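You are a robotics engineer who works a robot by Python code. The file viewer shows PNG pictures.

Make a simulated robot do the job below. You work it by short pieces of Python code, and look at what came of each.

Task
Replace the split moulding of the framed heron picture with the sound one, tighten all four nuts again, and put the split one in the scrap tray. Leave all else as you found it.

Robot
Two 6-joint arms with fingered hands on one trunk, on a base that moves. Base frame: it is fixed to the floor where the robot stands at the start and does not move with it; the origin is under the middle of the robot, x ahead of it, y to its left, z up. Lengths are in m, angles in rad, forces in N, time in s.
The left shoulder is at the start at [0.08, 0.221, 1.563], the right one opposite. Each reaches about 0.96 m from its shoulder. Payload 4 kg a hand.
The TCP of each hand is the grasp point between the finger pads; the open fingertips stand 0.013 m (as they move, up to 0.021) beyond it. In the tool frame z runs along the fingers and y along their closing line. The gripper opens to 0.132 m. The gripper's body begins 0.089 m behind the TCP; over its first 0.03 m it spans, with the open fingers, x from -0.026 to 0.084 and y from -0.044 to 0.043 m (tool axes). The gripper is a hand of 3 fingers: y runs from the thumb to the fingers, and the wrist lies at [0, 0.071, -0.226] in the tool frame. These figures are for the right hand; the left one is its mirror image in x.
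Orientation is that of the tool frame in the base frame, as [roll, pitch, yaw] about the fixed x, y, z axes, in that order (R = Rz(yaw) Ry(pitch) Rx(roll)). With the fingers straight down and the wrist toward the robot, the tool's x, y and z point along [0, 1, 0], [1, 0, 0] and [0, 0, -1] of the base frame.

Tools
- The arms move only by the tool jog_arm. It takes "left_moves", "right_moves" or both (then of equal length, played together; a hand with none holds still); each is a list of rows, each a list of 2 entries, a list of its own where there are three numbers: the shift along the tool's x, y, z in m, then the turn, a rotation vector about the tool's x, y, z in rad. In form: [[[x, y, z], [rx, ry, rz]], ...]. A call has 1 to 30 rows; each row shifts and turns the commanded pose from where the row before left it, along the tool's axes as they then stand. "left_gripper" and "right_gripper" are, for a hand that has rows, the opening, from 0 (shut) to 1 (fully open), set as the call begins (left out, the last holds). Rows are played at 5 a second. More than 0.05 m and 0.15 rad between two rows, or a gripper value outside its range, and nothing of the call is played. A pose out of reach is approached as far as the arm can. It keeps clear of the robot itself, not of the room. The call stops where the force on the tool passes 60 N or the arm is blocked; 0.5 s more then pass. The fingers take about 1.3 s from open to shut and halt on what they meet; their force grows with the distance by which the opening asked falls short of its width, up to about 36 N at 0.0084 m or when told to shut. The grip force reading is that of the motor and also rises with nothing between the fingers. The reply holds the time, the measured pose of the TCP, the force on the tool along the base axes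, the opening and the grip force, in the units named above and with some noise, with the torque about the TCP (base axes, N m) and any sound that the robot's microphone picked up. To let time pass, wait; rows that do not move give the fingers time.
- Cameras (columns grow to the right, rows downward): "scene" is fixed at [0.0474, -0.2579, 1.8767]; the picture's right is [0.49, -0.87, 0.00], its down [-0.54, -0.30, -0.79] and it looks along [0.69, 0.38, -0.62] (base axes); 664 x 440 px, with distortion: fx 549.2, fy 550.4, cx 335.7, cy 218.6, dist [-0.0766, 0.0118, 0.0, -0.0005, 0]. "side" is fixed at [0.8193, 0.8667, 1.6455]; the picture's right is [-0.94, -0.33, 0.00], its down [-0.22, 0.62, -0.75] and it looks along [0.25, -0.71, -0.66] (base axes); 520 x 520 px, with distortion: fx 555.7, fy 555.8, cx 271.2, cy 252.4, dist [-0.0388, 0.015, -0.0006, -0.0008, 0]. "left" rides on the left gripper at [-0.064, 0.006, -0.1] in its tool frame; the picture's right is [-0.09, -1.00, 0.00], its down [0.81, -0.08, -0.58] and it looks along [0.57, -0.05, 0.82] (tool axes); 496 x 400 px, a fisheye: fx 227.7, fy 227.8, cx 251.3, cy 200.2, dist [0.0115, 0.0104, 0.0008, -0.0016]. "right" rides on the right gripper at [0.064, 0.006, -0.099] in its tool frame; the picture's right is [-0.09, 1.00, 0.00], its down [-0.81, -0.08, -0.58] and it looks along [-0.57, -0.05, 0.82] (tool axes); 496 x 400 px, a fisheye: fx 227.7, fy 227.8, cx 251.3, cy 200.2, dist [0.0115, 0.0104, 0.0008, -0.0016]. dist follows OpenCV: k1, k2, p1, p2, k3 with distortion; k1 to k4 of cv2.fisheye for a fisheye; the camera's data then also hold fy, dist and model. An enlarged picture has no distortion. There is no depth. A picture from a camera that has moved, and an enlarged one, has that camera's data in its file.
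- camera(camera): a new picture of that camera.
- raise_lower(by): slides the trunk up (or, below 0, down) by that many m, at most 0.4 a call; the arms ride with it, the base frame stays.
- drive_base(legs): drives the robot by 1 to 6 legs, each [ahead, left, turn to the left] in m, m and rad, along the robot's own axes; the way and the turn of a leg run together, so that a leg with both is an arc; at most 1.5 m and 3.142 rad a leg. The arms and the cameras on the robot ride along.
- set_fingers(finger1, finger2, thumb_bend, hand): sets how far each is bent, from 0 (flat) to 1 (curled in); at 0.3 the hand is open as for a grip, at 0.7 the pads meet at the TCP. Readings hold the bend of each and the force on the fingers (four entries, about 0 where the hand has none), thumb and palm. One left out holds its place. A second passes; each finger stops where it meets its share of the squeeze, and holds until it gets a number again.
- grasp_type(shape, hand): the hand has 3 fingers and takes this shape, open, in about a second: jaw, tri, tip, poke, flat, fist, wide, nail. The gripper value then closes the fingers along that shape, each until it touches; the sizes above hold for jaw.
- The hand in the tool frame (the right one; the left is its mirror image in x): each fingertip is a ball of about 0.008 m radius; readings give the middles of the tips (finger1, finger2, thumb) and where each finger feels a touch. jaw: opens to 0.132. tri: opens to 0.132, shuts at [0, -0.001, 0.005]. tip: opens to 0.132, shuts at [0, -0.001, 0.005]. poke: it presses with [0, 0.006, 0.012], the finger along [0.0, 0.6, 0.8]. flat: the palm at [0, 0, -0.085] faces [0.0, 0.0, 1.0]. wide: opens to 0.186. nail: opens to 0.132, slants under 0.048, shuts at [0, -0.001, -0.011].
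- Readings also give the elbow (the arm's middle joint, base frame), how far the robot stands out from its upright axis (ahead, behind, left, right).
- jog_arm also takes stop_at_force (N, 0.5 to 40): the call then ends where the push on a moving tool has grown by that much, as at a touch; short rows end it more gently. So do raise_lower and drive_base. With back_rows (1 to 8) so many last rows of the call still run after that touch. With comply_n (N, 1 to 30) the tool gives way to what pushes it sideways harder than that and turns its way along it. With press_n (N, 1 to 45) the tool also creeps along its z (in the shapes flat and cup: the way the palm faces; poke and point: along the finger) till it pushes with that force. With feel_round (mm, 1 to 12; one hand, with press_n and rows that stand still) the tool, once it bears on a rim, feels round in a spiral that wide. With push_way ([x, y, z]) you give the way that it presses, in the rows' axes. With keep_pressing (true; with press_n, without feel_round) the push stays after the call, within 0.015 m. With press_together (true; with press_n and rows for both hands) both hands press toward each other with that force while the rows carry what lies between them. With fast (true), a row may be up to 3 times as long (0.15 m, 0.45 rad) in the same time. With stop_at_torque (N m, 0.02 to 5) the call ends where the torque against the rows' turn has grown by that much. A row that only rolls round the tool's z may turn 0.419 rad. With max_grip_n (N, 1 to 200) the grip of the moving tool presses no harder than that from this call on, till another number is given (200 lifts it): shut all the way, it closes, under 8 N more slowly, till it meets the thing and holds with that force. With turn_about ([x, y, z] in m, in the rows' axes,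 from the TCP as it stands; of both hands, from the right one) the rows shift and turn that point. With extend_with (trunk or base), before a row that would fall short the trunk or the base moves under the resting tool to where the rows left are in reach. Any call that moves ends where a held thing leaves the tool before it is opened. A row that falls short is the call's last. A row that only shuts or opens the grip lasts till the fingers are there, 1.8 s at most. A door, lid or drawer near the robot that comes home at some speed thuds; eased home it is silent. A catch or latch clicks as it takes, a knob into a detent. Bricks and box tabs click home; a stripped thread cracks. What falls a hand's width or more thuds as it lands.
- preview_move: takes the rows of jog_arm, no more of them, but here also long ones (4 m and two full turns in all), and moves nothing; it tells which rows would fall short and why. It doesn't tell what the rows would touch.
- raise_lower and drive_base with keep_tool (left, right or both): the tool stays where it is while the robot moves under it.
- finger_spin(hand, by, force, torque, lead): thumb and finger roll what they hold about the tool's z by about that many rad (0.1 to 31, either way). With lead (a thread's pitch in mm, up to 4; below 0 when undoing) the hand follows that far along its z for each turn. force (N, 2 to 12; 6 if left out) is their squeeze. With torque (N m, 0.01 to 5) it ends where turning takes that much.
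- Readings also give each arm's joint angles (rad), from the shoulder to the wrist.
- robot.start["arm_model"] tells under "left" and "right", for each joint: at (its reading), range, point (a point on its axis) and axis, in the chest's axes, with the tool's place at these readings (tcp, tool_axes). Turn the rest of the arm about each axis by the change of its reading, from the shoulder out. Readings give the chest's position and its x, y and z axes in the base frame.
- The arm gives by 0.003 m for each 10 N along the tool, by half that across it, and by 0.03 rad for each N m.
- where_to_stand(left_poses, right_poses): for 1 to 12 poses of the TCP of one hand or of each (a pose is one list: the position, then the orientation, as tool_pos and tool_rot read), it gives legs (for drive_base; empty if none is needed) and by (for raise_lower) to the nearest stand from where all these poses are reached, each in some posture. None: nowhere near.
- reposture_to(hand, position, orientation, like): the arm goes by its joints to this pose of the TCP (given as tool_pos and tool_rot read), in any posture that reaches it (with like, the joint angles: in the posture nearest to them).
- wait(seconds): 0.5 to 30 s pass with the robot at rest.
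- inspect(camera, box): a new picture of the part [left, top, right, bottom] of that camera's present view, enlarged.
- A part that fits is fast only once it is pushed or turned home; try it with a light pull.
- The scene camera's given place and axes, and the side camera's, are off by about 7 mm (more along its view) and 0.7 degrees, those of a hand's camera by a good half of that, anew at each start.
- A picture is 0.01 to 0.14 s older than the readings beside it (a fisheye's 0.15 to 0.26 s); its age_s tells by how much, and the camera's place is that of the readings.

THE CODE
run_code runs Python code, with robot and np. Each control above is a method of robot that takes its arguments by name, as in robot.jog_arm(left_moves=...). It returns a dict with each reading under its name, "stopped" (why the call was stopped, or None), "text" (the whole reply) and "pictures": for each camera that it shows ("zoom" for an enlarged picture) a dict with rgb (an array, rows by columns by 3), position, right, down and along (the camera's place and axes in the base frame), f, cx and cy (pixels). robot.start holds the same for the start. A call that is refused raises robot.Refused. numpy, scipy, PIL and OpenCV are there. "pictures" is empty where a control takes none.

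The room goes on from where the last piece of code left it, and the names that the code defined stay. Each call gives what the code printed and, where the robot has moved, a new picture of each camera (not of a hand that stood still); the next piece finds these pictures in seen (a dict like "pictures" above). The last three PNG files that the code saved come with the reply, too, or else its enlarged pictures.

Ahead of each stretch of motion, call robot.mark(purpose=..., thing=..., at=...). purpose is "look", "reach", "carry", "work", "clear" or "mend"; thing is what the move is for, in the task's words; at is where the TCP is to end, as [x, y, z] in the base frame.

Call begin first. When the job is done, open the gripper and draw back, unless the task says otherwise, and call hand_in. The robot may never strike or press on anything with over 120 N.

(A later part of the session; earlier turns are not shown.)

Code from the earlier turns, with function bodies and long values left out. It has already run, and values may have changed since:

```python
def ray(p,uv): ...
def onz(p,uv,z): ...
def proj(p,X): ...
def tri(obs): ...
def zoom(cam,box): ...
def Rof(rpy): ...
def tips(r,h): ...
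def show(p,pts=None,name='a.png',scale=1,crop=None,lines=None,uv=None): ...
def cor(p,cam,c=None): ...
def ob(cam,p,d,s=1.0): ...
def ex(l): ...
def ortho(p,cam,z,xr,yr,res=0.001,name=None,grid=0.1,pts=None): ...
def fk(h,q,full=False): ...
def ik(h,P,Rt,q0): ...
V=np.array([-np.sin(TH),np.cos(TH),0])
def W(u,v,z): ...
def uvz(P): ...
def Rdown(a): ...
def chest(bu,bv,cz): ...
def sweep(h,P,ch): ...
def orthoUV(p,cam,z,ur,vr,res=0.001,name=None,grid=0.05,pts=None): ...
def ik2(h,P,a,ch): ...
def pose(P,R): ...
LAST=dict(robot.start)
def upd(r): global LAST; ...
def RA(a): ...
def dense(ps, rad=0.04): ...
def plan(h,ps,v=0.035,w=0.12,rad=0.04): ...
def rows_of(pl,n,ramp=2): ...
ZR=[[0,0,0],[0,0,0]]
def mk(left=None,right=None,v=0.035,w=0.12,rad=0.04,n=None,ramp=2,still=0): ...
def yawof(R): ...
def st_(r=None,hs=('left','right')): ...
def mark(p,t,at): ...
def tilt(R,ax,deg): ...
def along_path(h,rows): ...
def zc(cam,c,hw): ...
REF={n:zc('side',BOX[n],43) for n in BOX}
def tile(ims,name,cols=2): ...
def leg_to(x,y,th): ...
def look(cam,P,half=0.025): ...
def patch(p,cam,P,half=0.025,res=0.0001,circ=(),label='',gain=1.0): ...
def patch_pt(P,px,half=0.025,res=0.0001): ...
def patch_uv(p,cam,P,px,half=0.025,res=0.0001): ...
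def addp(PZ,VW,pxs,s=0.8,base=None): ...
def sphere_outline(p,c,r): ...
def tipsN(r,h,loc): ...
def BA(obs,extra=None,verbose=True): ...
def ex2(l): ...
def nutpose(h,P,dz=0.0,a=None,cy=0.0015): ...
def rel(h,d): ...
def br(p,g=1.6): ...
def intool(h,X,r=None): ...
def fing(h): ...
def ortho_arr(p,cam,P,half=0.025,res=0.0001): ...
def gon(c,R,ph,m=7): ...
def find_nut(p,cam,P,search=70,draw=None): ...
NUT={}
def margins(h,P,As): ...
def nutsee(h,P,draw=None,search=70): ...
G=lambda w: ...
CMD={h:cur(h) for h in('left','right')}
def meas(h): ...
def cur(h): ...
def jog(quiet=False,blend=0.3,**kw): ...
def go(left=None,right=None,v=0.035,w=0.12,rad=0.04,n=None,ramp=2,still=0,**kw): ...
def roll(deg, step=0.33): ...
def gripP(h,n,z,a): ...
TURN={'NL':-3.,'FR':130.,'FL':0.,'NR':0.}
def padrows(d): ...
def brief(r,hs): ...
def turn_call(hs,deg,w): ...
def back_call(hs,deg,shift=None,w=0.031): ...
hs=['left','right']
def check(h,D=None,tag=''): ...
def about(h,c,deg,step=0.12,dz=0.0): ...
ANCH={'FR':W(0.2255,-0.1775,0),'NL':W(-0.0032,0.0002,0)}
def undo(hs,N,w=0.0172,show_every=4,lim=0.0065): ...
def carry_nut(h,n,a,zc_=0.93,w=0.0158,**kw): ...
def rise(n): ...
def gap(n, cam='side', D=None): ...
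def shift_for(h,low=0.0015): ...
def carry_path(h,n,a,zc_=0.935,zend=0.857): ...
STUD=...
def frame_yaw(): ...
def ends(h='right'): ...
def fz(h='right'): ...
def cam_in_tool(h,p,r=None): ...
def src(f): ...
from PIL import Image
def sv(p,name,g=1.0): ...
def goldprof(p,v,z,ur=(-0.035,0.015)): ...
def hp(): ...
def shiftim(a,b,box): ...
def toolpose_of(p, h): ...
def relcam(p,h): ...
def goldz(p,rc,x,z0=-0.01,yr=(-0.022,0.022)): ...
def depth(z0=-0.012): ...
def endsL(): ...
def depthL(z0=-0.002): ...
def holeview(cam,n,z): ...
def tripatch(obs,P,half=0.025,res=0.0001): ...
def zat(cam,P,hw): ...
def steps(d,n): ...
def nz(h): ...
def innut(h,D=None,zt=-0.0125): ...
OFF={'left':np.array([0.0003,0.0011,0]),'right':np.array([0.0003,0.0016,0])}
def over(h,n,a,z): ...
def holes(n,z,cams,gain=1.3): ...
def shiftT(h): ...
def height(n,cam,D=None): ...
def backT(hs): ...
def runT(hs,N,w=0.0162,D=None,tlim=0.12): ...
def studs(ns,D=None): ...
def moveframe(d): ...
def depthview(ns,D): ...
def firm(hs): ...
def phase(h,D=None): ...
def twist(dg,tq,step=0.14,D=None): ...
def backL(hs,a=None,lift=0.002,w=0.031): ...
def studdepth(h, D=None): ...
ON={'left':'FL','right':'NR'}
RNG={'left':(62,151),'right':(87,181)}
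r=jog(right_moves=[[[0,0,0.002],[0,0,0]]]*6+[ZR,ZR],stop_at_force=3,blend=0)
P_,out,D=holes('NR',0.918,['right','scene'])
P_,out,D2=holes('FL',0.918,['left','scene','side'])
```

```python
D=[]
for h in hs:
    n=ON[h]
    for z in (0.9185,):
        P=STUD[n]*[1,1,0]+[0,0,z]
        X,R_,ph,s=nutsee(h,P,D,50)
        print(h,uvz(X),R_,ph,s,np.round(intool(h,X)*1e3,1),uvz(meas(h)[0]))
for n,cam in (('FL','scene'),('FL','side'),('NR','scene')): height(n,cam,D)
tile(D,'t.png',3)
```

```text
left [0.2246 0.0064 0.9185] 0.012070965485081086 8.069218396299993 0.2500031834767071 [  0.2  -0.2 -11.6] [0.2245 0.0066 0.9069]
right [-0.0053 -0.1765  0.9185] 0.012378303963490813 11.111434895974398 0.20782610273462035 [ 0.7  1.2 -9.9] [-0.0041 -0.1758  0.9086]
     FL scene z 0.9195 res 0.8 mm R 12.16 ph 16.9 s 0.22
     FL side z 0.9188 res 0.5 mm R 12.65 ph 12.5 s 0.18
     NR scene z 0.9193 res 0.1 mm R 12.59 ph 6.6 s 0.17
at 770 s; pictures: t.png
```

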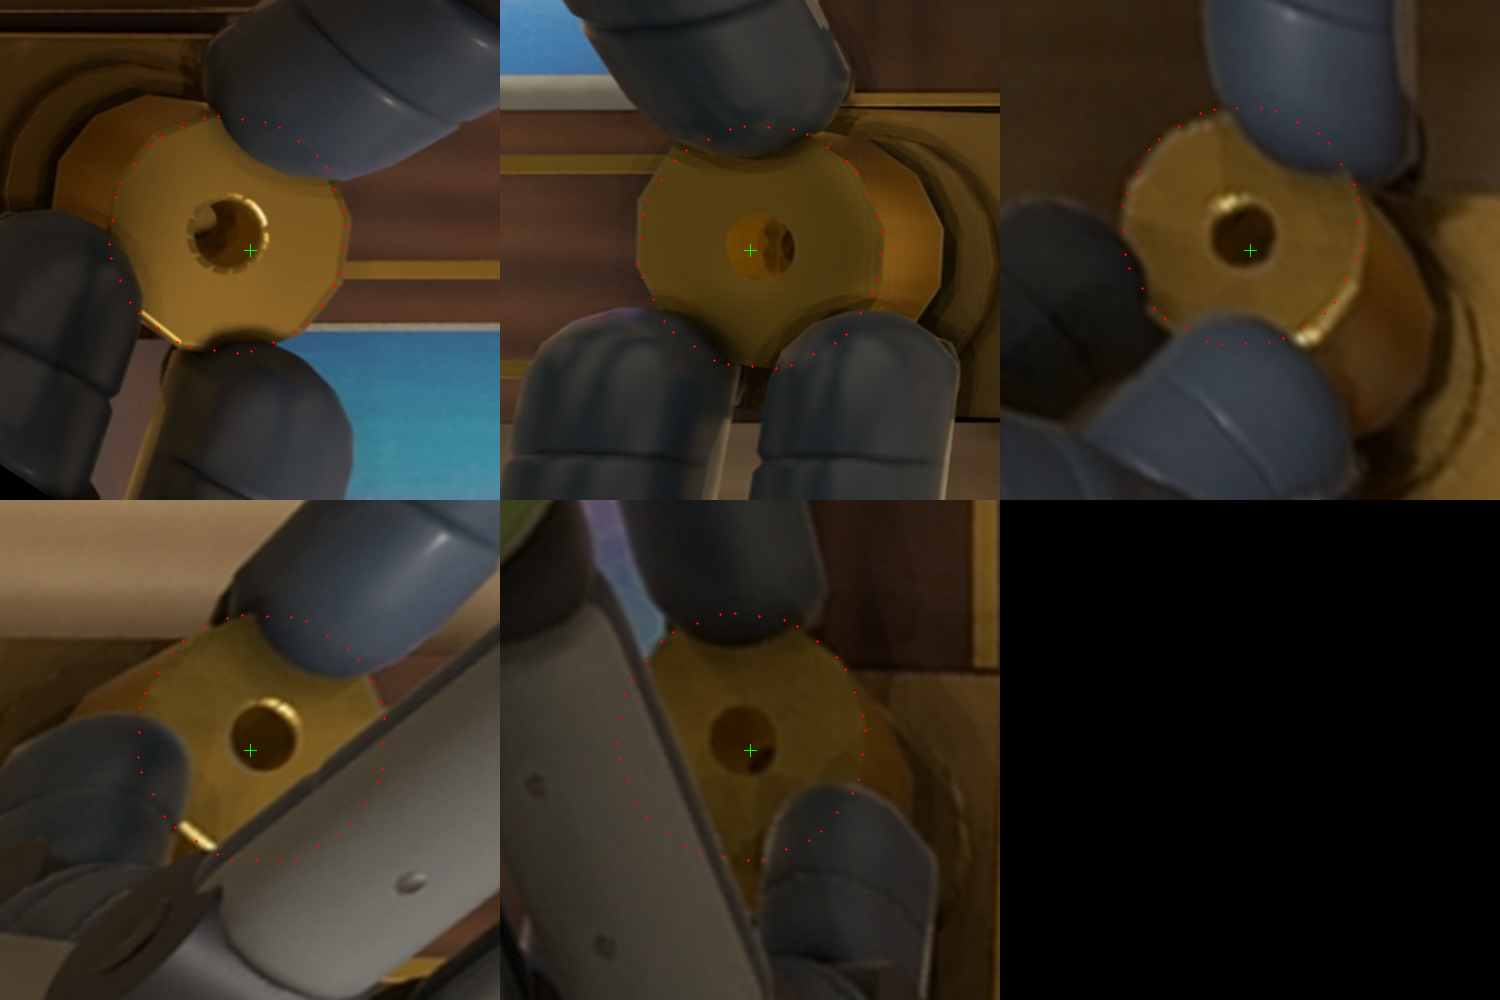

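```python
mark('work','nuts',CMD['left'][0])
dg={h:yawof(CMD[h][1])-RNG[h][0] for h in hs}
kw=padrows({h:about(h,OFF[h],-dg[h],0.14,dz=-0.002) for h in hs});kw={k:v+[ZR] for k,v in kw.items()}
r=jog(blend=0,**kw);brief(r,hs)
for h in hs: TURN[ON[h]]-=dg[h]
D=[]
for h in hs: check(h,D)
for n,cam in (('FL','scene'),('FL','side'),('NR','scene')): height(n,cam,D)
tile(D,'t.png',3)
```

```text
track err mm [-0.2 -0.1  1. ] rot [-0.003 -0.005  0.006]
   track err mm [-0.3 -0.5  1.2] rot [ 0.004 -0.003 -0.002]
t 772.7 stopped None
  left uvz [0.2238 0.0048 0.9055] a 61.66 tilt [ 0.0019 -0.0028] F [-0.4, -0.9, 3.3] T [-0.04, 0.02, -0.01] w 0.0153 g 5.1
  right uvz [-0.0052 -0.1764  0.9072] a 87.10 tilt [ 0.0028 -0.0037] F [0.4, 1.1, 3.9] T [0.01, -0.01, 0.02] w 0.0157 g 5.8
t 772.7   | l e [-0.2 -0.1  1. ] F [-0.4 -0.9  3.3] Tz -0.01 w 0.0153 f [2.8 4.1 4.7] | r e [-0.3 -0.5  1.2] F [0.4 1.1 3.9] Tz 0.02 w 0.0157 f [4.4 4.2 5.2] 
     FL turn 1391 uvz [0.2251 0.0031 0.9171] R 12.04 ph 10.0 s 0.42 tool [ -1.9  -0.9 -11.6] 
     NR turn 1386 uvz [-0.0062 -0.1745  0.9171] R 12.51 ph 9.1 s 0.23 tool [ 1.1  1.8 -9.9] 
     FL scene z 0.9181 res 0.2 mm R 11.82 ph 1.0 s 0.21
     FL side z 0.9187 res 0.5 mm R 12.65 ph 9.4 s 0.28
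     NR scene z 0.9192 res 0.1 mm R 12.28 ph 9.2 s 0.24
at 773 s; pictures: scene, right, left, side, t.png
```

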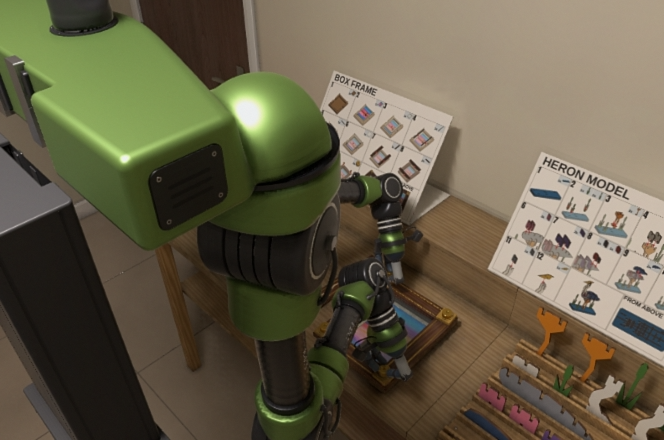

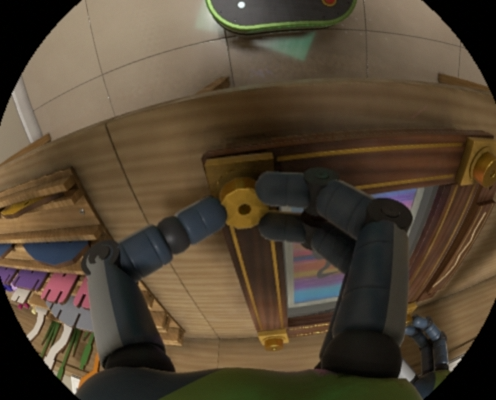

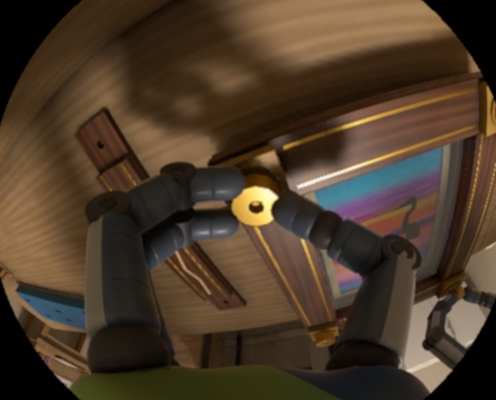

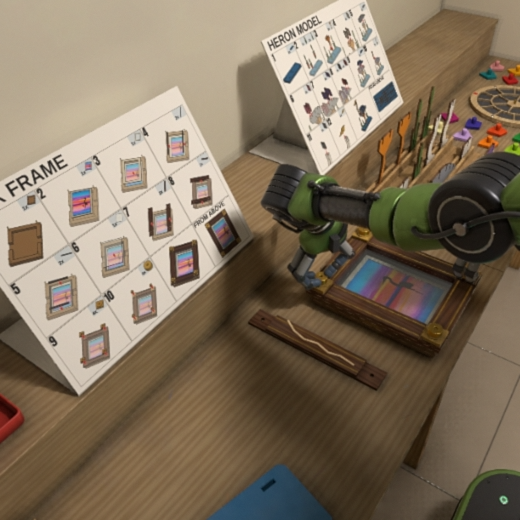

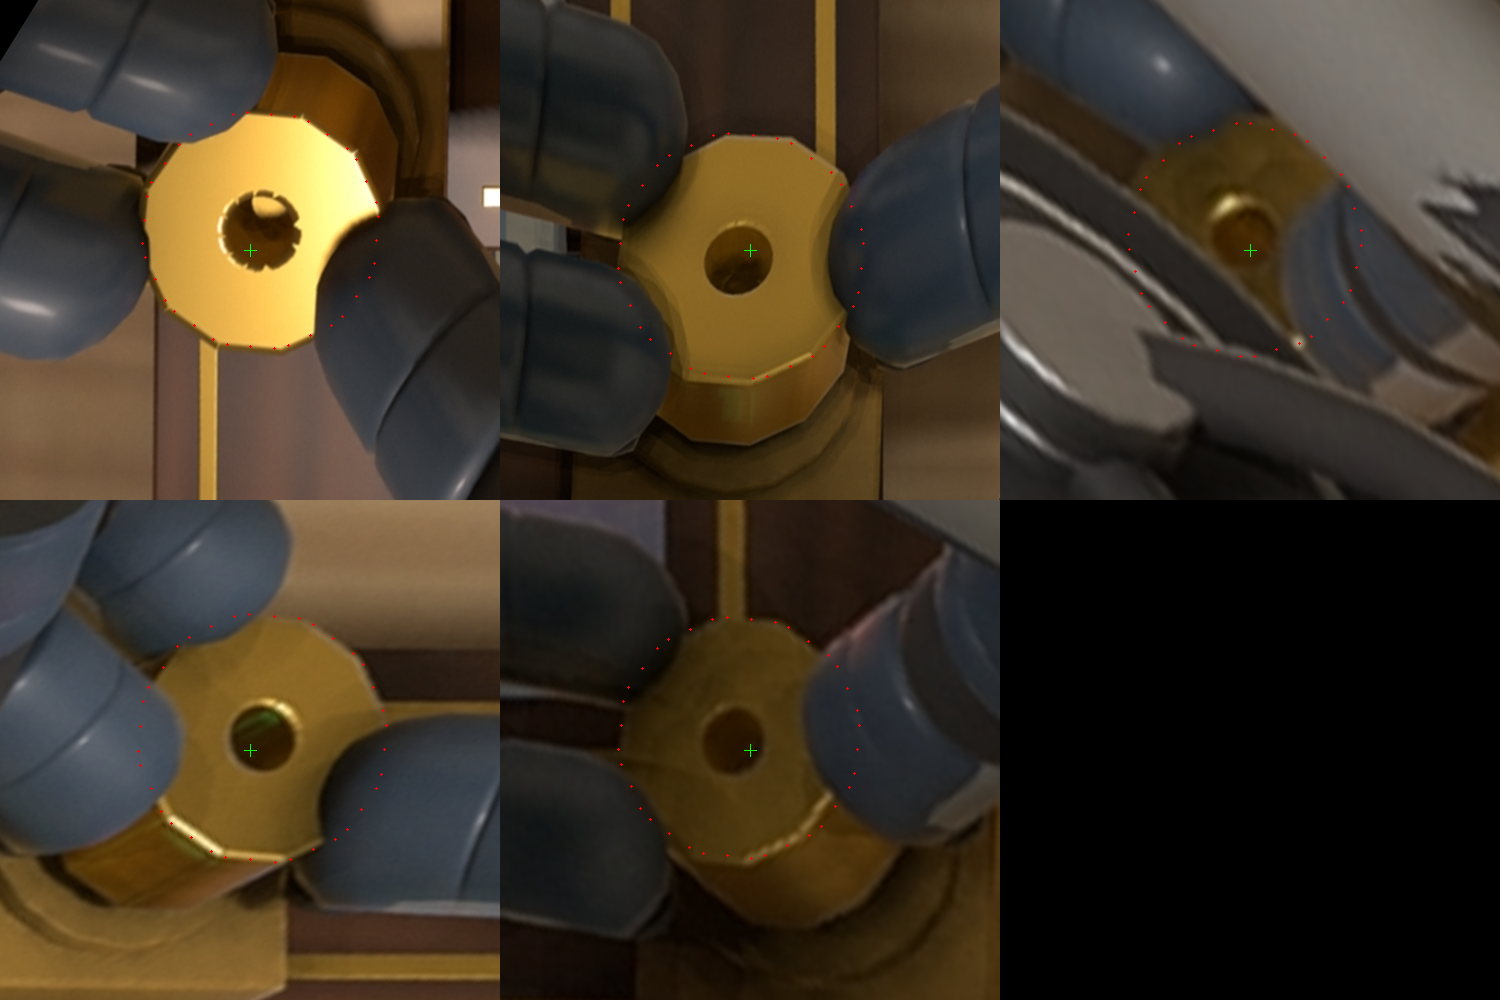

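```python
print(type(REF['NR']), REF['NR'].keys() if isinstance(REF['NR'],dict) else '')
D=[]
def tight(cam,P,half=0.012):
    p=cor(robot.camera(camera=cam)['pictures'][cam],cam);c=proj(p,P)[0];hw=max(half/np.linalg.norm(P-p['position'])*p['f'],p['rgb'].shape[1]/12)
    return zoom(cam,[c[0]-hw,c[1]-hw,c[0]+hw,c[1]+hw])
for cam,n,z in (('right','NR',0.918),('left','FL',0.918),('scene','NR',0.919),('scene','NL',0.9143),('scene','FR',0.9143),('side','NL',0.9143)):
    P=STUD[n]*[1,1,0]+[0,0,z];p=tight(cam,P);D.append(patch(p,cam,P,half=0.015,res=0.00006,label=n+cam,gain=1.4))
tile(D,'t.png',3)
D=[]
for n in ('NL','FL','FR','NR'):
    x=REF[n]
    if isinstance(x,dict) and 'rgb' in x: D.append(Image.fromarray(x['rgb'].astype(np.uint8)))
    elif isinstance(x,Image.Image): D.append(x)
if D: tile(D,'a.png',2)
```

```text
<class 'dict'> dict_keys(['position', 'right', 'down', 'along', 'f', 'cx', 'cy', 'age_s', 'rgb'])
at 773 s; pictures: t.png, a.png
```

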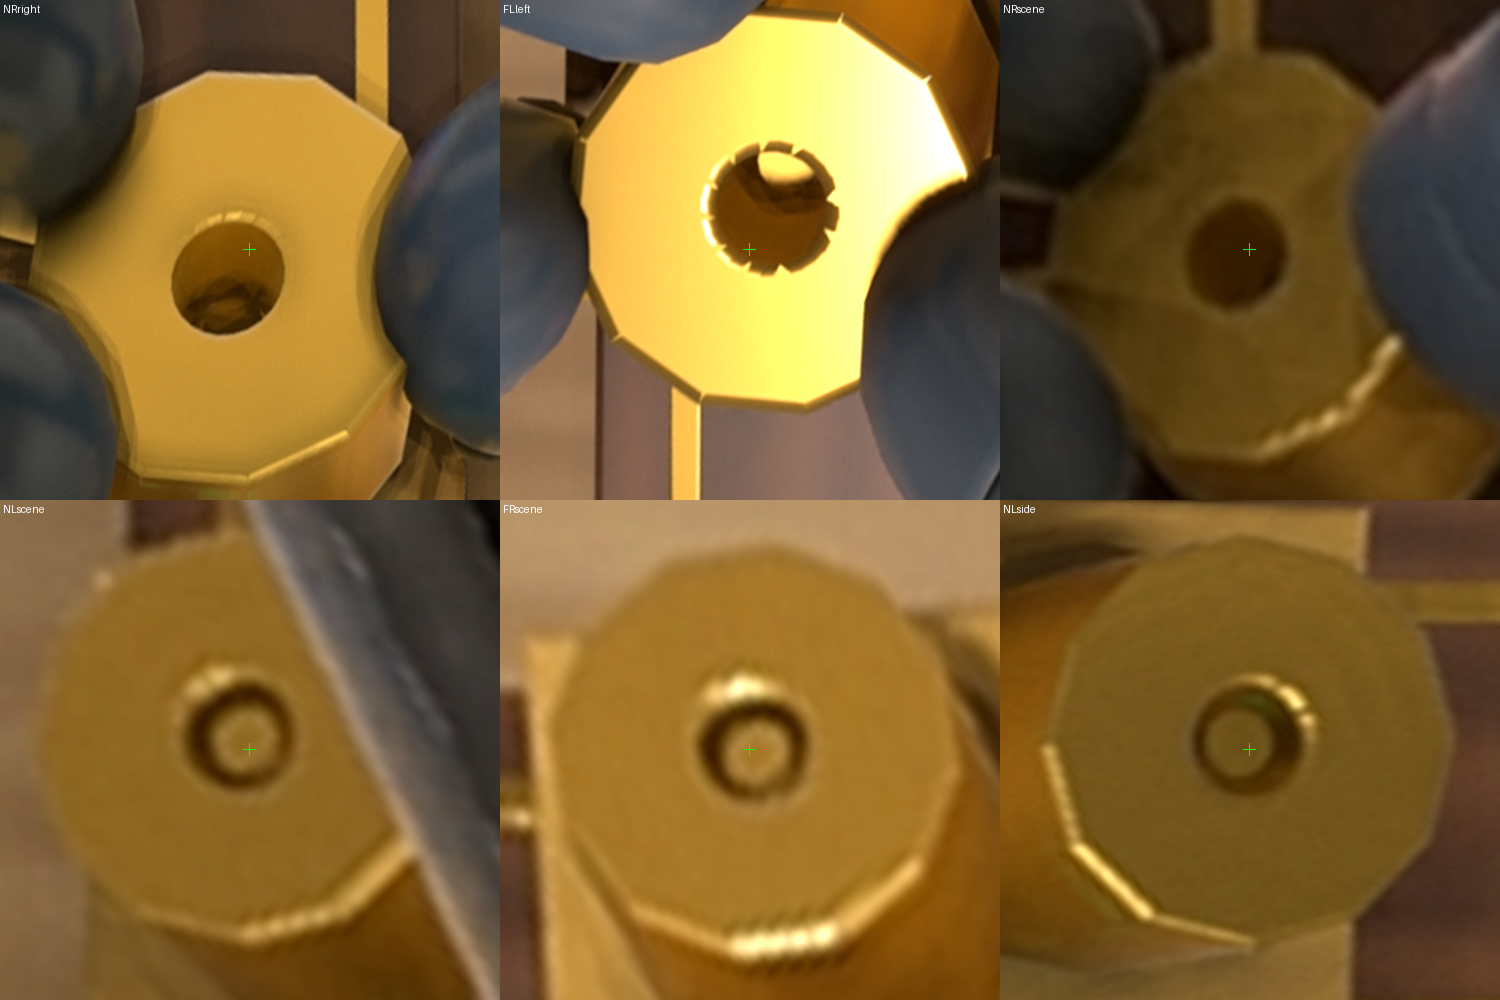

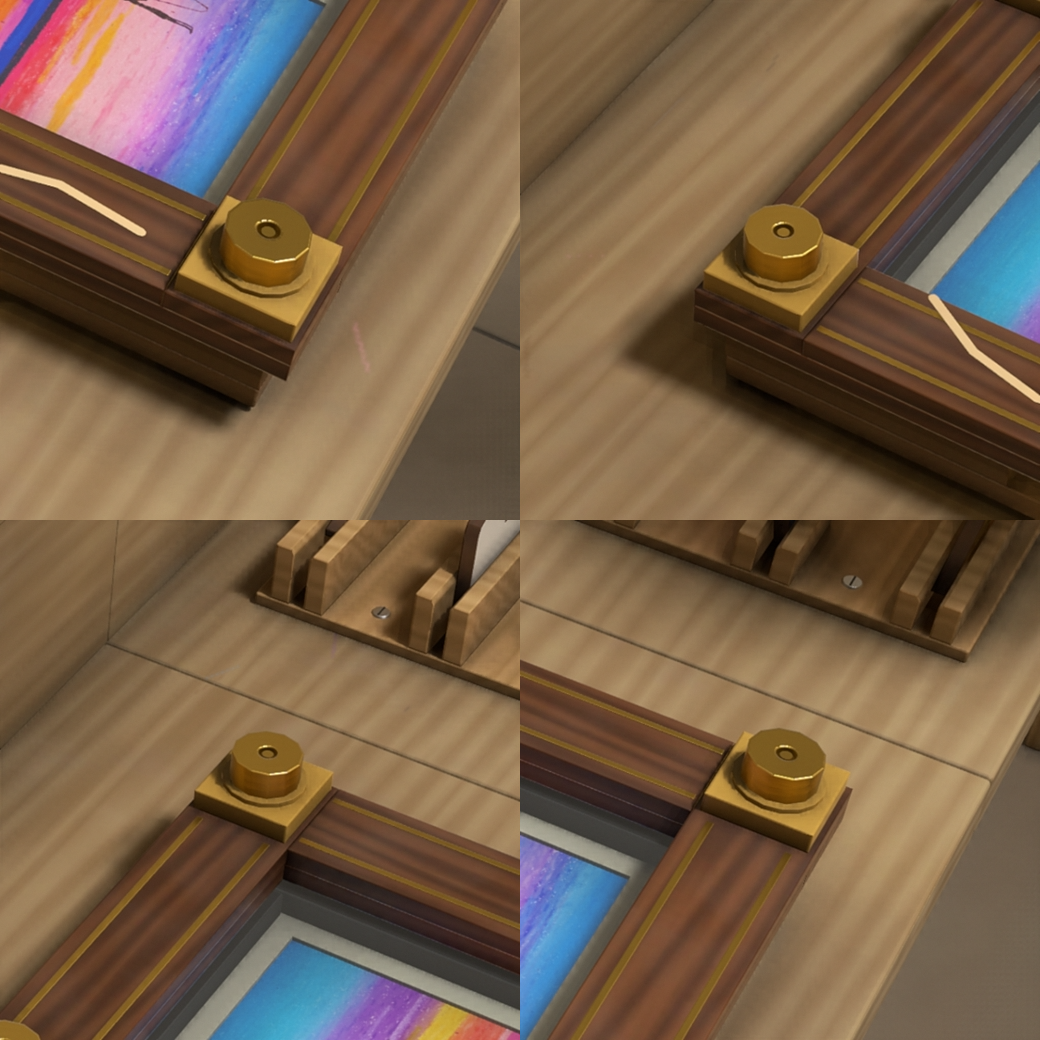

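```python
r=backT(hs);brief(r,hs)
D=[]
for h in hs: check(h)
for n,cam in (('FL','scene'),('FL','side'),('NR','scene')): height(n,cam)
ok=runT(hs,4)
for n,cam in (('FL','scene'),('FL','side'),('NR','scene')): height(n,cam,D)
for h in hs: check(h,D)
tile(D,'t.png',3)
```

```text
t 776.2   | l e [ 0.3 -0.6 -1.1] F [-0.3 -0.5  0. ] Tz 0.00 w 0.0308 f [0.1 0.  0.1] | r e [ 0.  -0.2  0.2] F [-0.4  0.3  0.1] Tz -0.02 w 0.0314 f [0. 0. 0.] 
     FL turn 1391 uvz [0.2234 0.0051 0.9171] R 12.65 ph 10.7 s 0.30 tool [ -1.7   1.5 -15.1] 
     NR turn 1386 uvz [-0.0057 -0.1771  0.9171] R 12.66 ph 5.7 s 0.32 tool [  1.7   0.6 -12.4] 
     FL scene z 0.9192 res 0.4 mm R 12.43 ph 9.5 s 0.34
     FL side z 0.9187 res 0.5 mm R 12.63 ph 7.6 s 0.33
     NR scene z 0.9188 res 0.6 mm R 12.61 ph 4.3 s 0.34
t 779.1   | l e [-1.3 -0.2 -1.3] F [-1.6  2.4 -0.5] Tz 0.06 w 0.0175 f [2.  4.4 3.5] | r e [ 0.3 -0.3  0.7] F [ 0.4 -2.1  0.5] Tz 0.03 w 0.0184 f [2.1 1.5 4.6] 
     FL turn 1302 uvz [0.2255 0.0057 0.9169] R 12.55 ph 14.2 s 0.29 tool [ -2.8   0.3 -14.7] 
     NR turn 1292 uvz [-0.0068 -0.1758  0.9169] R 12.75 ph 5.1 s 0.32 tool [  1.4   2.7 -13.5] 
t 786.4   | l e [ 1.7 -0.2 -1.8] F [-0.8  0.  -1.1] Tz 0.01 w 0.0173 f [0.6 2.  2.3] | r e [ 0.7 -2.4 -1.9] F [ 0.6 -3.8 -0.3] Tz 0.01 w 0.0179 f [1.9 1.1 5.3] 
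     FL turn 1213 uvz [0.2238 0.0046 0.9167] R 12.51 ph 23.6 s 0.30 tool [  0.4   1.1 -14. ] 
     NR turn 1198 uvz [-0.0055 -0.177   0.9167] R 12.58 ph 5.3 s 0.31 tool [  2.2  -0.7 -12. ] 
t 792.4   | l e [ 0.  -0.2 -0.6] F [-2.8  1.3  0.3] Tz 0.03 w 0.0180 f [1.9 3.6 3.2] | r e [-0.7 -0.1 -0.2] F [ 0.  -3.4  0.1] Tz -0.02 w 0.0179 f [1.8 1.1 5.1] 
     FL turn 1124 uvz [0.2265 0.0047 0.9165] R 12.59 ph 28.4 s 0.32 tool [ -1.7  -2.6 -13.7] 
     NR turn 1104 uvz [-0.004  -0.1762  0.9165] R 12.65 ph 8.3 s 0.32 tool [  0.4  -1.5 -11.6] 
t 798.1   | l e [-1.1 -0.7 -1.1] F [-0.7  2.9  0.2] Tz 0.02 w 0.0172 f [2.6 4.4 3.9] | r e [-0.9 -1.5 -0.6] F [-0.3 -3.4 -0.5] Tz 0.04 w 0.0184 f [1.6 0.6 4.8] 
     FL turn 1035 uvz [0.2247 0.0052 0.9164] R 12.47 ph 3.4 s 0.32 tool [ -2.5  -0.4 -14.8] 
     NR turn 1010 uvz [-0.0057 -0.1761  0.9163] R 12.63 ph 6.2 s 0.32 tool [ -0.2  -0.1 -12.6] 
     FL scene z 0.9176 res 0.3 mm R 12.78 ph 1.5 s 0.42
     FL side z 0.9179 res 0.4 mm R 12.64 ph 1.3 s 0.32
     NR scene z 0.9177 res 0.0 mm R 12.61 ph 5.2 s 0.33
     FL turn 1035 uvz [0.2247 0.0052 0.9164] R 12.46 ph 3.4 s 0.31 tool [ -2.5  -0.4 -14.8] 
     NR turn 1010 uvz [-0.0057 -0.1761  0.9163] R 12.64 ph 6.0 s 0.32 tool [ -0.2  -0.1 -12.6]
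at 801 s; pictures: scene, right, left, side, t.png
```

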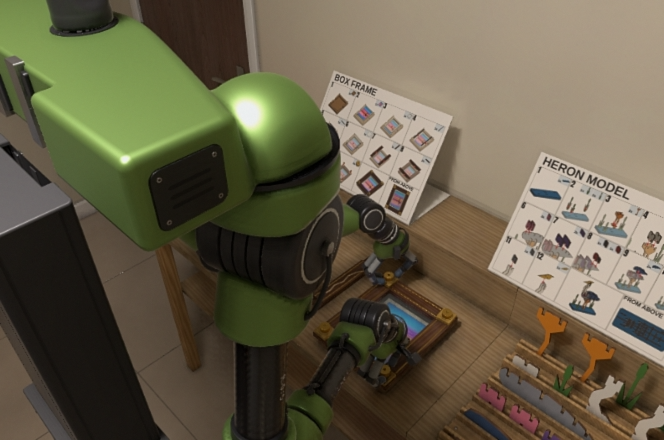

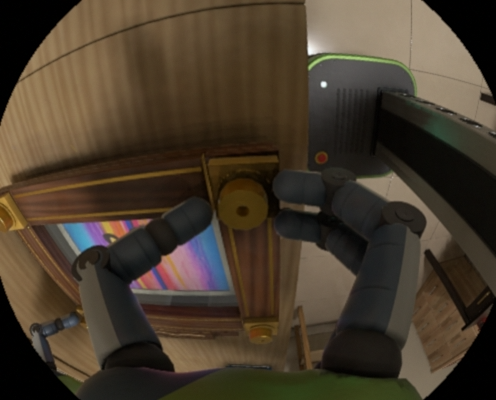

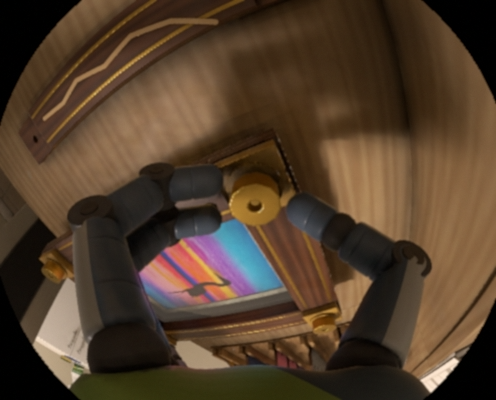

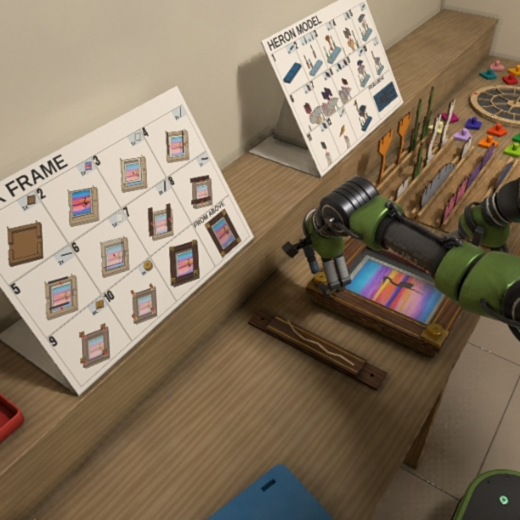

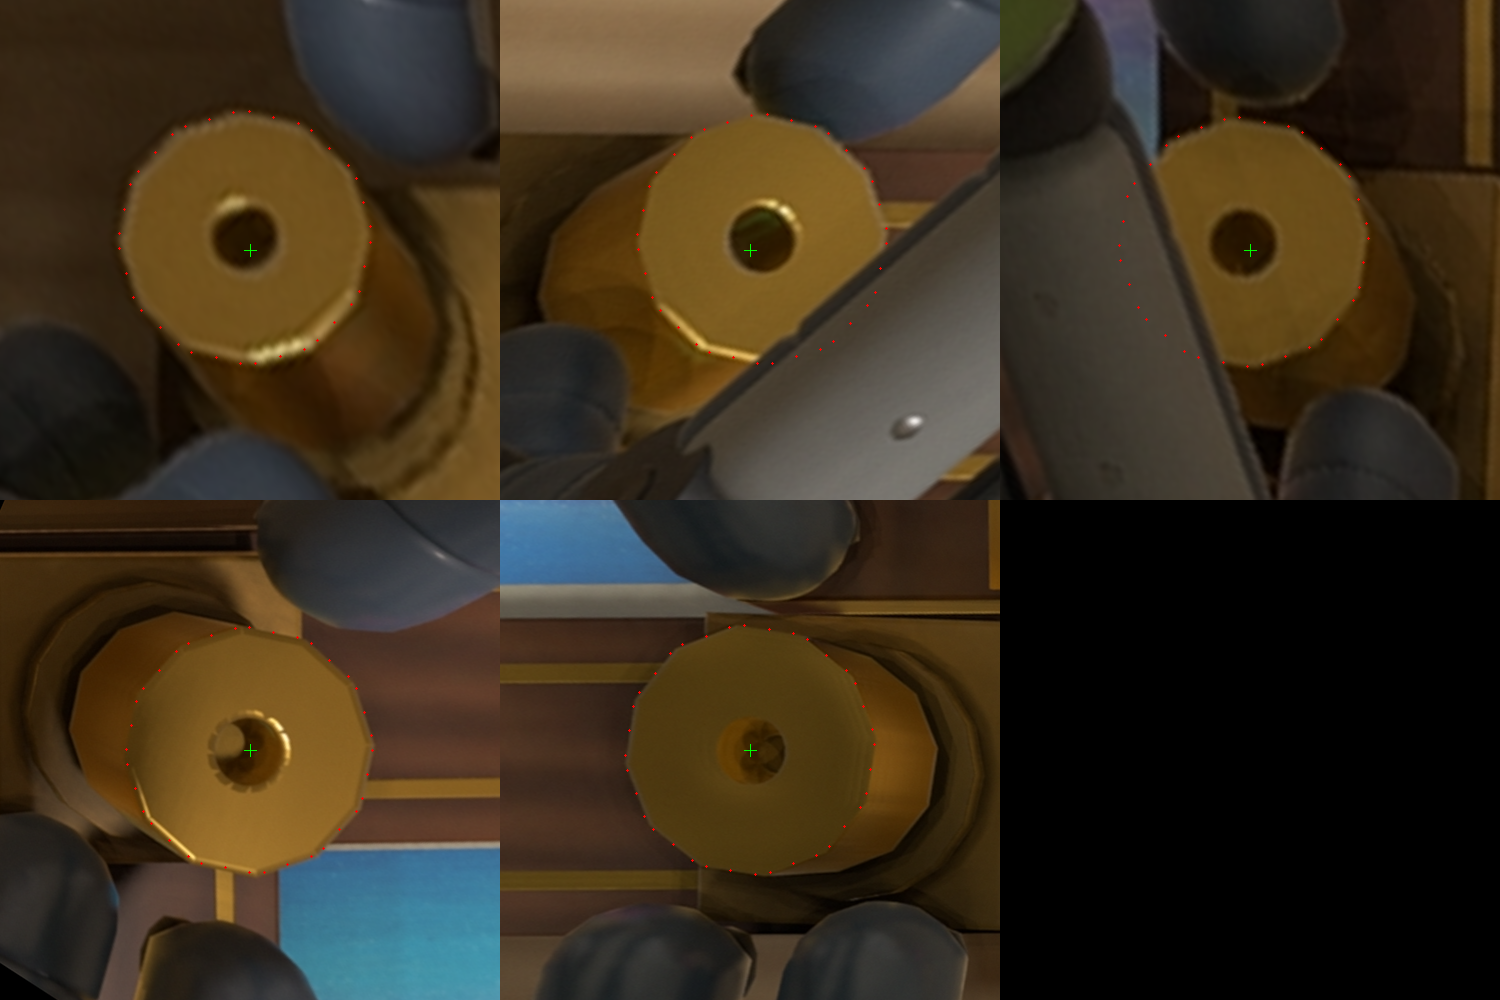

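```python
ANCH['FL']=ANCH['FL']+0.0004*V; ANCH['NR']=ANCH['NR']-0.0005*V
ok=runT(hs,6)
D=[]
for n,cam in (('FL','scene'),('FL','side'),('NR','scene')): height(n,cam,D)
for n,cam in (('NL','scene'),('NL','side'),('FR','scene')): height(n,cam,D)
tile(D,'t.png',3)
```

```text
t 803.9   | l e [-1.1 -0.4 -1.2] F [-2.6 -0.9  0.5] Tz 0.04 w 0.0186 f [0.6 2.7 3.8] | r e [-1.2 -0.4 -0.8] F [-0.5 -1.4  0.1] Tz 0.01 w 0.0175 f [2.8 1.5 4.6] 
     FL turn 946 uvz [0.2248 0.0045 0.9162] R 12.53 ph 8.7 s 0.30 tool [ -1.2   0.2 -12.8] 
     NR turn 916 uvz [-0.007  -0.1763  0.9161] R 12.63 ph 5.5 s 0.32 tool [  1.4   1.  -12.6] 
t 810.0   | l e [ 0.8 -0.5 -1.1] F [-0.6 -0.2  1.1] Tz -0.01 w 0.0194 f [2.  2.1 3.6] | r e [-0.8  0.4 -0.7] F [-0.6 -2.8  0.1] Tz 0.03 w 0.0189 f [1.7 1.2 4.4] 
     FL turn 857 uvz [0.2255 0.0057 0.916 ] R 12.28 ph 24.9 s 0.31 tool [ -2.8  -0.5 -14.4] 
     NR turn 822 uvz [-0.0058 -0.1766  0.9159] R 12.64 ph 6.5 s 0.32 tool [ -0.2   2.4 -12.6] 
t 815.2   | l e [-0.4 -0.2 -1.1] F [-1.9  0.5  0. ] Tz 0.06 w 0.0175 f [1.6 4.4 3.2] | r e [ 0.5 -0.9 -0.2] F [ 1.5 -1.9  1.3] Tz 0.00 w 0.0180 f [2.3 2.7 4.8] 
     FL turn 768 uvz [0.2239 0.0052 0.9158] R 12.63 ph 20.9 s 0.29 tool [ -2.9   1.2 -13.6] 
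     NR turn 728 uvz [-0.0063 -0.1748  0.9158] R 12.76 ph 5.6 s 0.32 tool [ -1.3   0.7 -13. ] 
t 821.1   | l e [-1.1  0.6  0.1] F [-2.3  0.4  0.7] Tz 0.02 w 0.0194 f [1.6 3.8 3.3] | r e [-0.8 -1.9 -0.5] F [ 1.6 -2.6 -0.2] Tz 0.02 w 0.0183 f [1.4 1.8 4.3] 
     FL turn 679 uvz [0.2243 0.0062 0.9157] R 12.43 ph 22.7 s 0.31 tool [ -2.3   1.4 -14.2] 
     NR turn 634 uvz [-0.0067 -0.1759  0.9156] R 12.58 ph 4.9 s 0.32 tool [ -0.8   1.5 -13.9] 
t 827.7   | l e [ 2.  -0.7 -0.1] F [-1.8 -0.5 -0.7] Tz 0.01 w 0.0200 f [0.3 1.2 2.6] | r e [-0.3 -1.  -0.4] F [-1.5 -1.  -2.5] Tz 0.01 w 0.0181 f [2.7 1.1 3.9] 
     FL turn 590 uvz [0.2249 0.0045 0.9155] R 12.52 ph 9.5 s 0.31 tool [ -2.4  -1.3 -14.6] 
     NR turn 540 uvz [-0.0066 -0.1753  0.9154] R 12.63 ph 5.5 s 0.32 tool [ -1.2   1.1 -12.1] 
t 834.1   | l e [-0.4  0.1 -0.8] F [-1.   2.1  0.8] Tz 0.05 w 0.0180 f [2.4 2.7 2.8] | r e [-0.9 -0.9  0.3] F [-1.1 -2.4 -0.5] Tz 0.04 w 0.0182 f [2.1 1.9 4.7] 
     FL turn 501 uvz [0.2255 0.0055 0.9153] R 12.24 ph 6.5 s 0.34 tool [ -2.8  -0.2 -13. ] 
     NR turn 446 uvz [-0.0049 -0.1758  0.9152] R 12.66 ph 7.9 s 0.33 tool [  0.9  -0.1 -12.7] 
     FL scene z 0.9164 res 0.3 mm R 12.77 ph 4.8 s 0.42
     FL side z 0.9162 res 0.5 mm R 12.25 ph 4.9 s 0.30
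     NR scene z 0.9161 res 0.6 mm R 12.64 ph 6.9 s 0.33
     NL scene z 0.9159 res 0.2 mm R 12.54 ph 29.1 s 0.30
     NL side z 0.9135 res 0.7 mm R 12.50 ph 29.7 s 0.32
     FR scene z 0.9133 res 0.1 mm R 12.51 ph 26.0 s 0.33
at 837 s; pictures: scene, side, t.png
```

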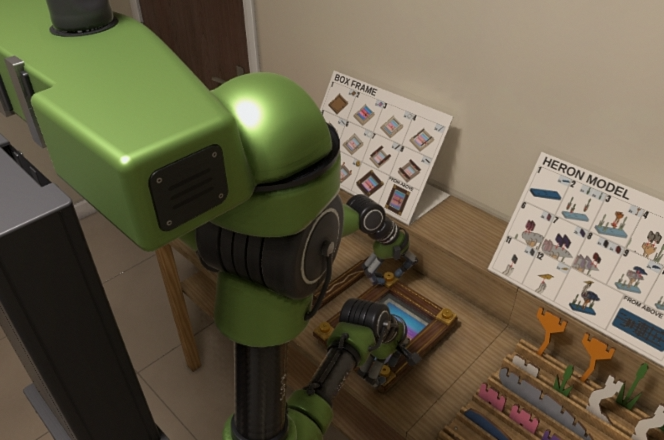

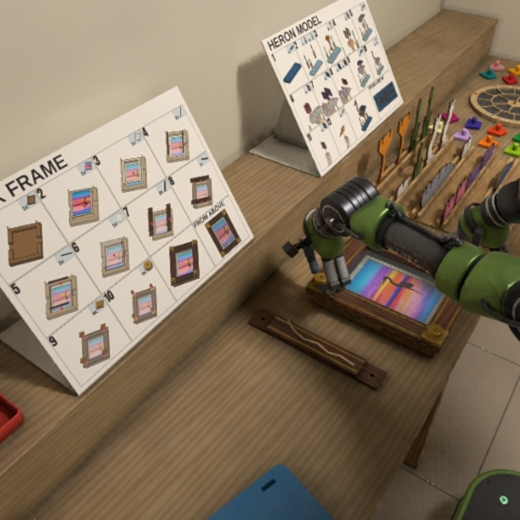

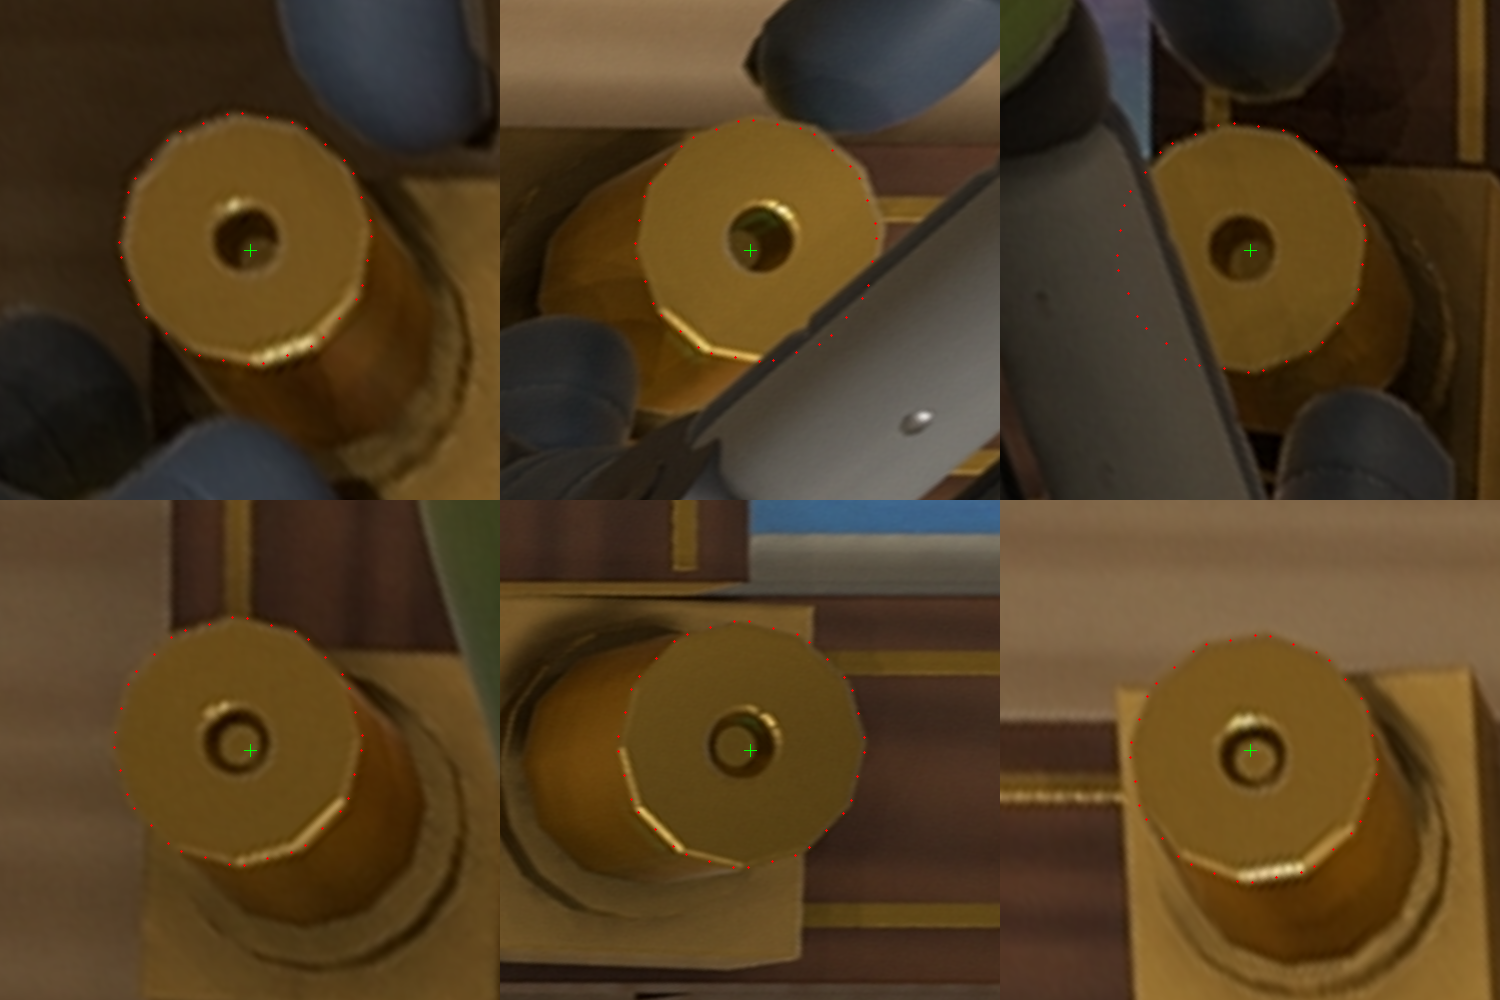

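```python
ok=runT(hs,3)
D=[]
for n,cam in (('FL','scene'),('FL','side'),('NR','scene')): height(n,cam)
depthview([('FL','scene'),('FL','side'),('NR','scene'),('NL','scene'),('NL','side'),('FR','scene')],D)
tile(D,'t.png',3)
```

```text
t 839.6   | l e [-1.1  0.1 -0.3] F [-1.5  1.3 -0.6] Tz 0.03 w 0.0190 f [1.7 2.9 2.9] | r e [-1.8 -1.4 -0.2] F [-0.4 -1.7  0.6] Tz 0.03 w 0.0182 f [2.2 1.8 4.3] 
     FL turn 412 uvz [0.2243 0.0057 0.9151] R 12.62 ph 8.1 s 0.30 tool [ -2.4   0.8 -13.4] 
     NR turn 352 uvz [-0.0061 -0.1769  0.915 ] R 12.55 ph 5.8 s 0.32 tool [  0.7   1.  -11.6] 
t 845.4   | l e [ 0.1 -1.1  0. ] F [-0.7 -1.5 -0.4] Tz 0.00 w 0.0196 f [1.2 1.6 3.6] | r e [-0.7 -1.6  0.4] F [-0.1 -1.7 -0.3] Tz 0.00 w 0.0178 f [1.8 1.7 4.5] 
     FL turn 323 uvz [0.2264 0.0048 0.9149] R 12.54 ph 20.7 s 0.31 tool [ -1.3  -1.9 -13.3] 
     NR turn 258 uvz [-0.0072 -0.1788  0.9148] R 12.41 ph 7.6 s 0.33 tool [  2.9   2.7 -13.7] 
t 851.3   | l e [-1.   0.4 -0.4] F [-0.6  0.7 -0.1] Tz 0.03 w 0.0179 f [2.2 3.8 3.1] | r e [ 0.2 -0.6  0.5] F [-0.2 -2.9  0.5] Tz 0.05 w 0.0183 f [1.8 1.  4.2] 
     FL turn 234 uvz [0.2243 0.0065 0.9148] R 12.58 ph 5.5 s 0.30 tool [ -2.5   0.5 -13.7] 
     NR turn 164 uvz [-0.0069 -0.1769  0.9146] R 12.74 ph 7.9 s 0.33 tool [  2.    1.5 -11.4] 
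     FL scene z 0.9157 res 0.3 mm R 12.78 ph 5.7 s 0.42
     FL side z 0.9160 res 0.5 mm R 12.62 ph 4.4 s 0.32
     NR scene z 0.9154 res 0.6 mm R 12.62 ph 7.7 s 0.33
at 854 s; pictures: scene, side, t.png
```

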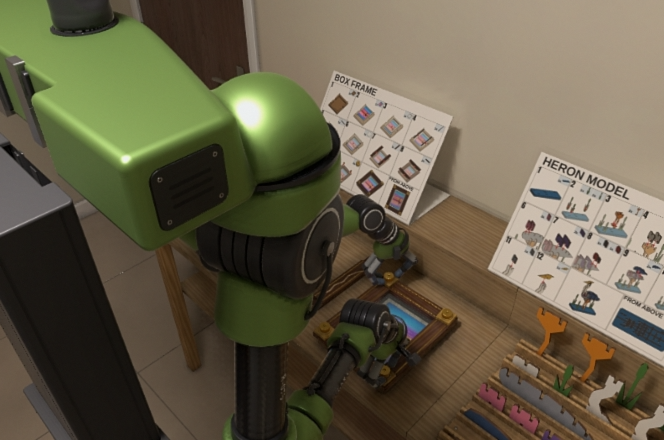

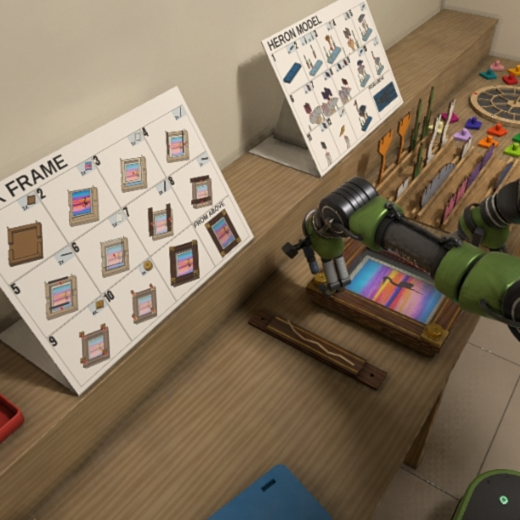

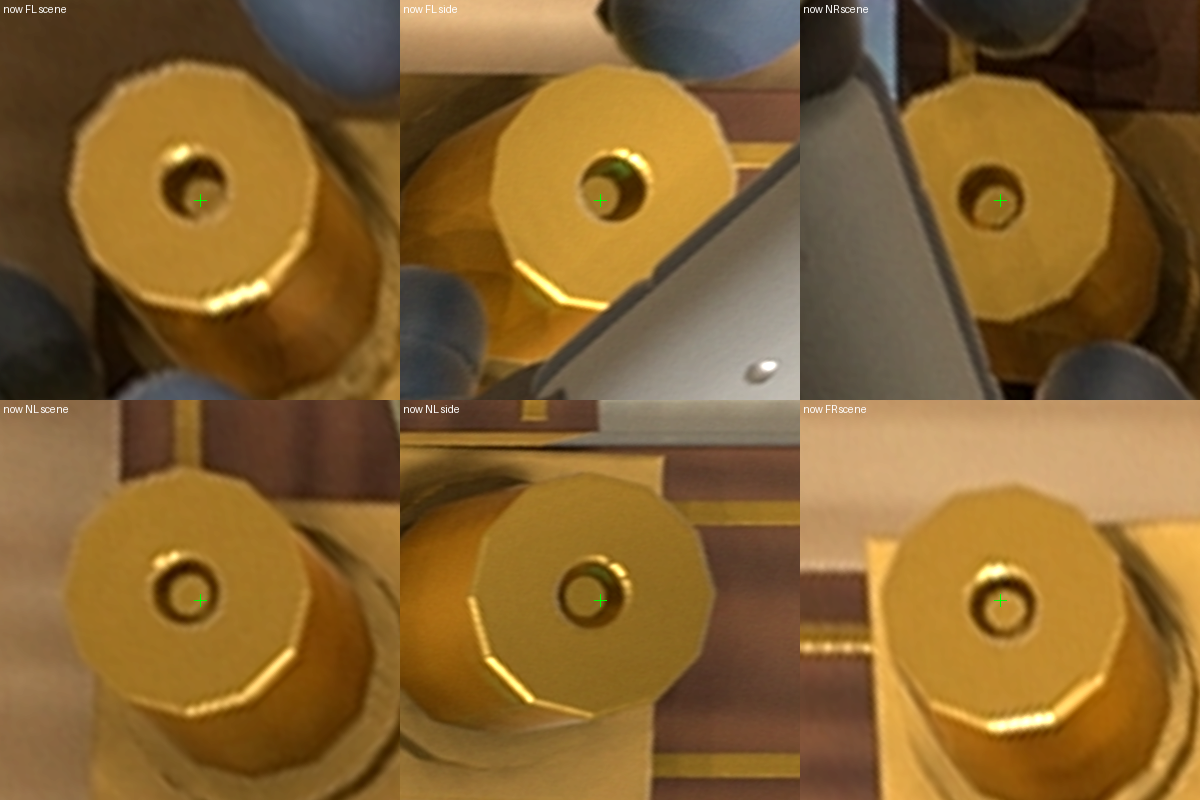

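```python
ok=runT(hs,2)
D=[]
for n,cam in (('FL','scene'),('FL','side'),('NR','scene')): height(n,cam)
depthview([('FL','scene'),('FL','side'),('NR','scene'),('NL','scene'),('NL','side'),('FR','scene')],D)
tile(D,'t.png',3)
```

```text
t 857.4   | l e [-0.6  0.5 -0.2] F [-1.9  1.7 -0.3] Tz 0.03 w 0.0182 f [1.4 3.6 3.4] | r e [-0.4 -0.6  0.1] F [-3.3 -1.6  0.2] Tz 0.02 w 0.0172 f [2.5 0.5 4.1] 
     FL turn 145 uvz [0.2239 0.0047 0.9146] R 12.60 ph 12.7 s 0.30 tool [ -1.3  -0.2 -13.8] 
     NR turn 70 uvz [-0.0064 -0.176   0.9144] R 12.61 ph 8.5 s 0.33 tool [  1.    2.2 -11.4] 
t 863.4   | l e [-0.4  0.5 -0.1] F [-2.   1.2  0.1] Tz 0.02 w 0.0186 f [1.6 3.1 3.1] | r e [-1.5 -1.3 -0.4] F [-3.7 -1.2  0. ] Tz 0.03 w 0.0179 f [4.7 1.7 5.2] 
     FL turn 56 uvz [0.2249 0.0052 0.9144] R 12.55 ph 19.1 s 0.31 tool [ -2.    2.4 -13.2] 
     NR turn -24 uvz [-0.0061 -0.1772  0.9143] R 12.61 ph 9.5 s 0.33 tool [  0.3   1.8 -11.3] 
     FL scene z 0.9154 res 0.6 mm R 12.78 ph 19.0 s 0.42
     FL side z 0.9157 res 0.7 mm R 12.62 ph 16.6 s 0.33
     NR scene z 0.9152 res 0.7 mm R 12.62 ph 9.7 s 0.32
at 866 s; pictures: scene, side, t.png
```

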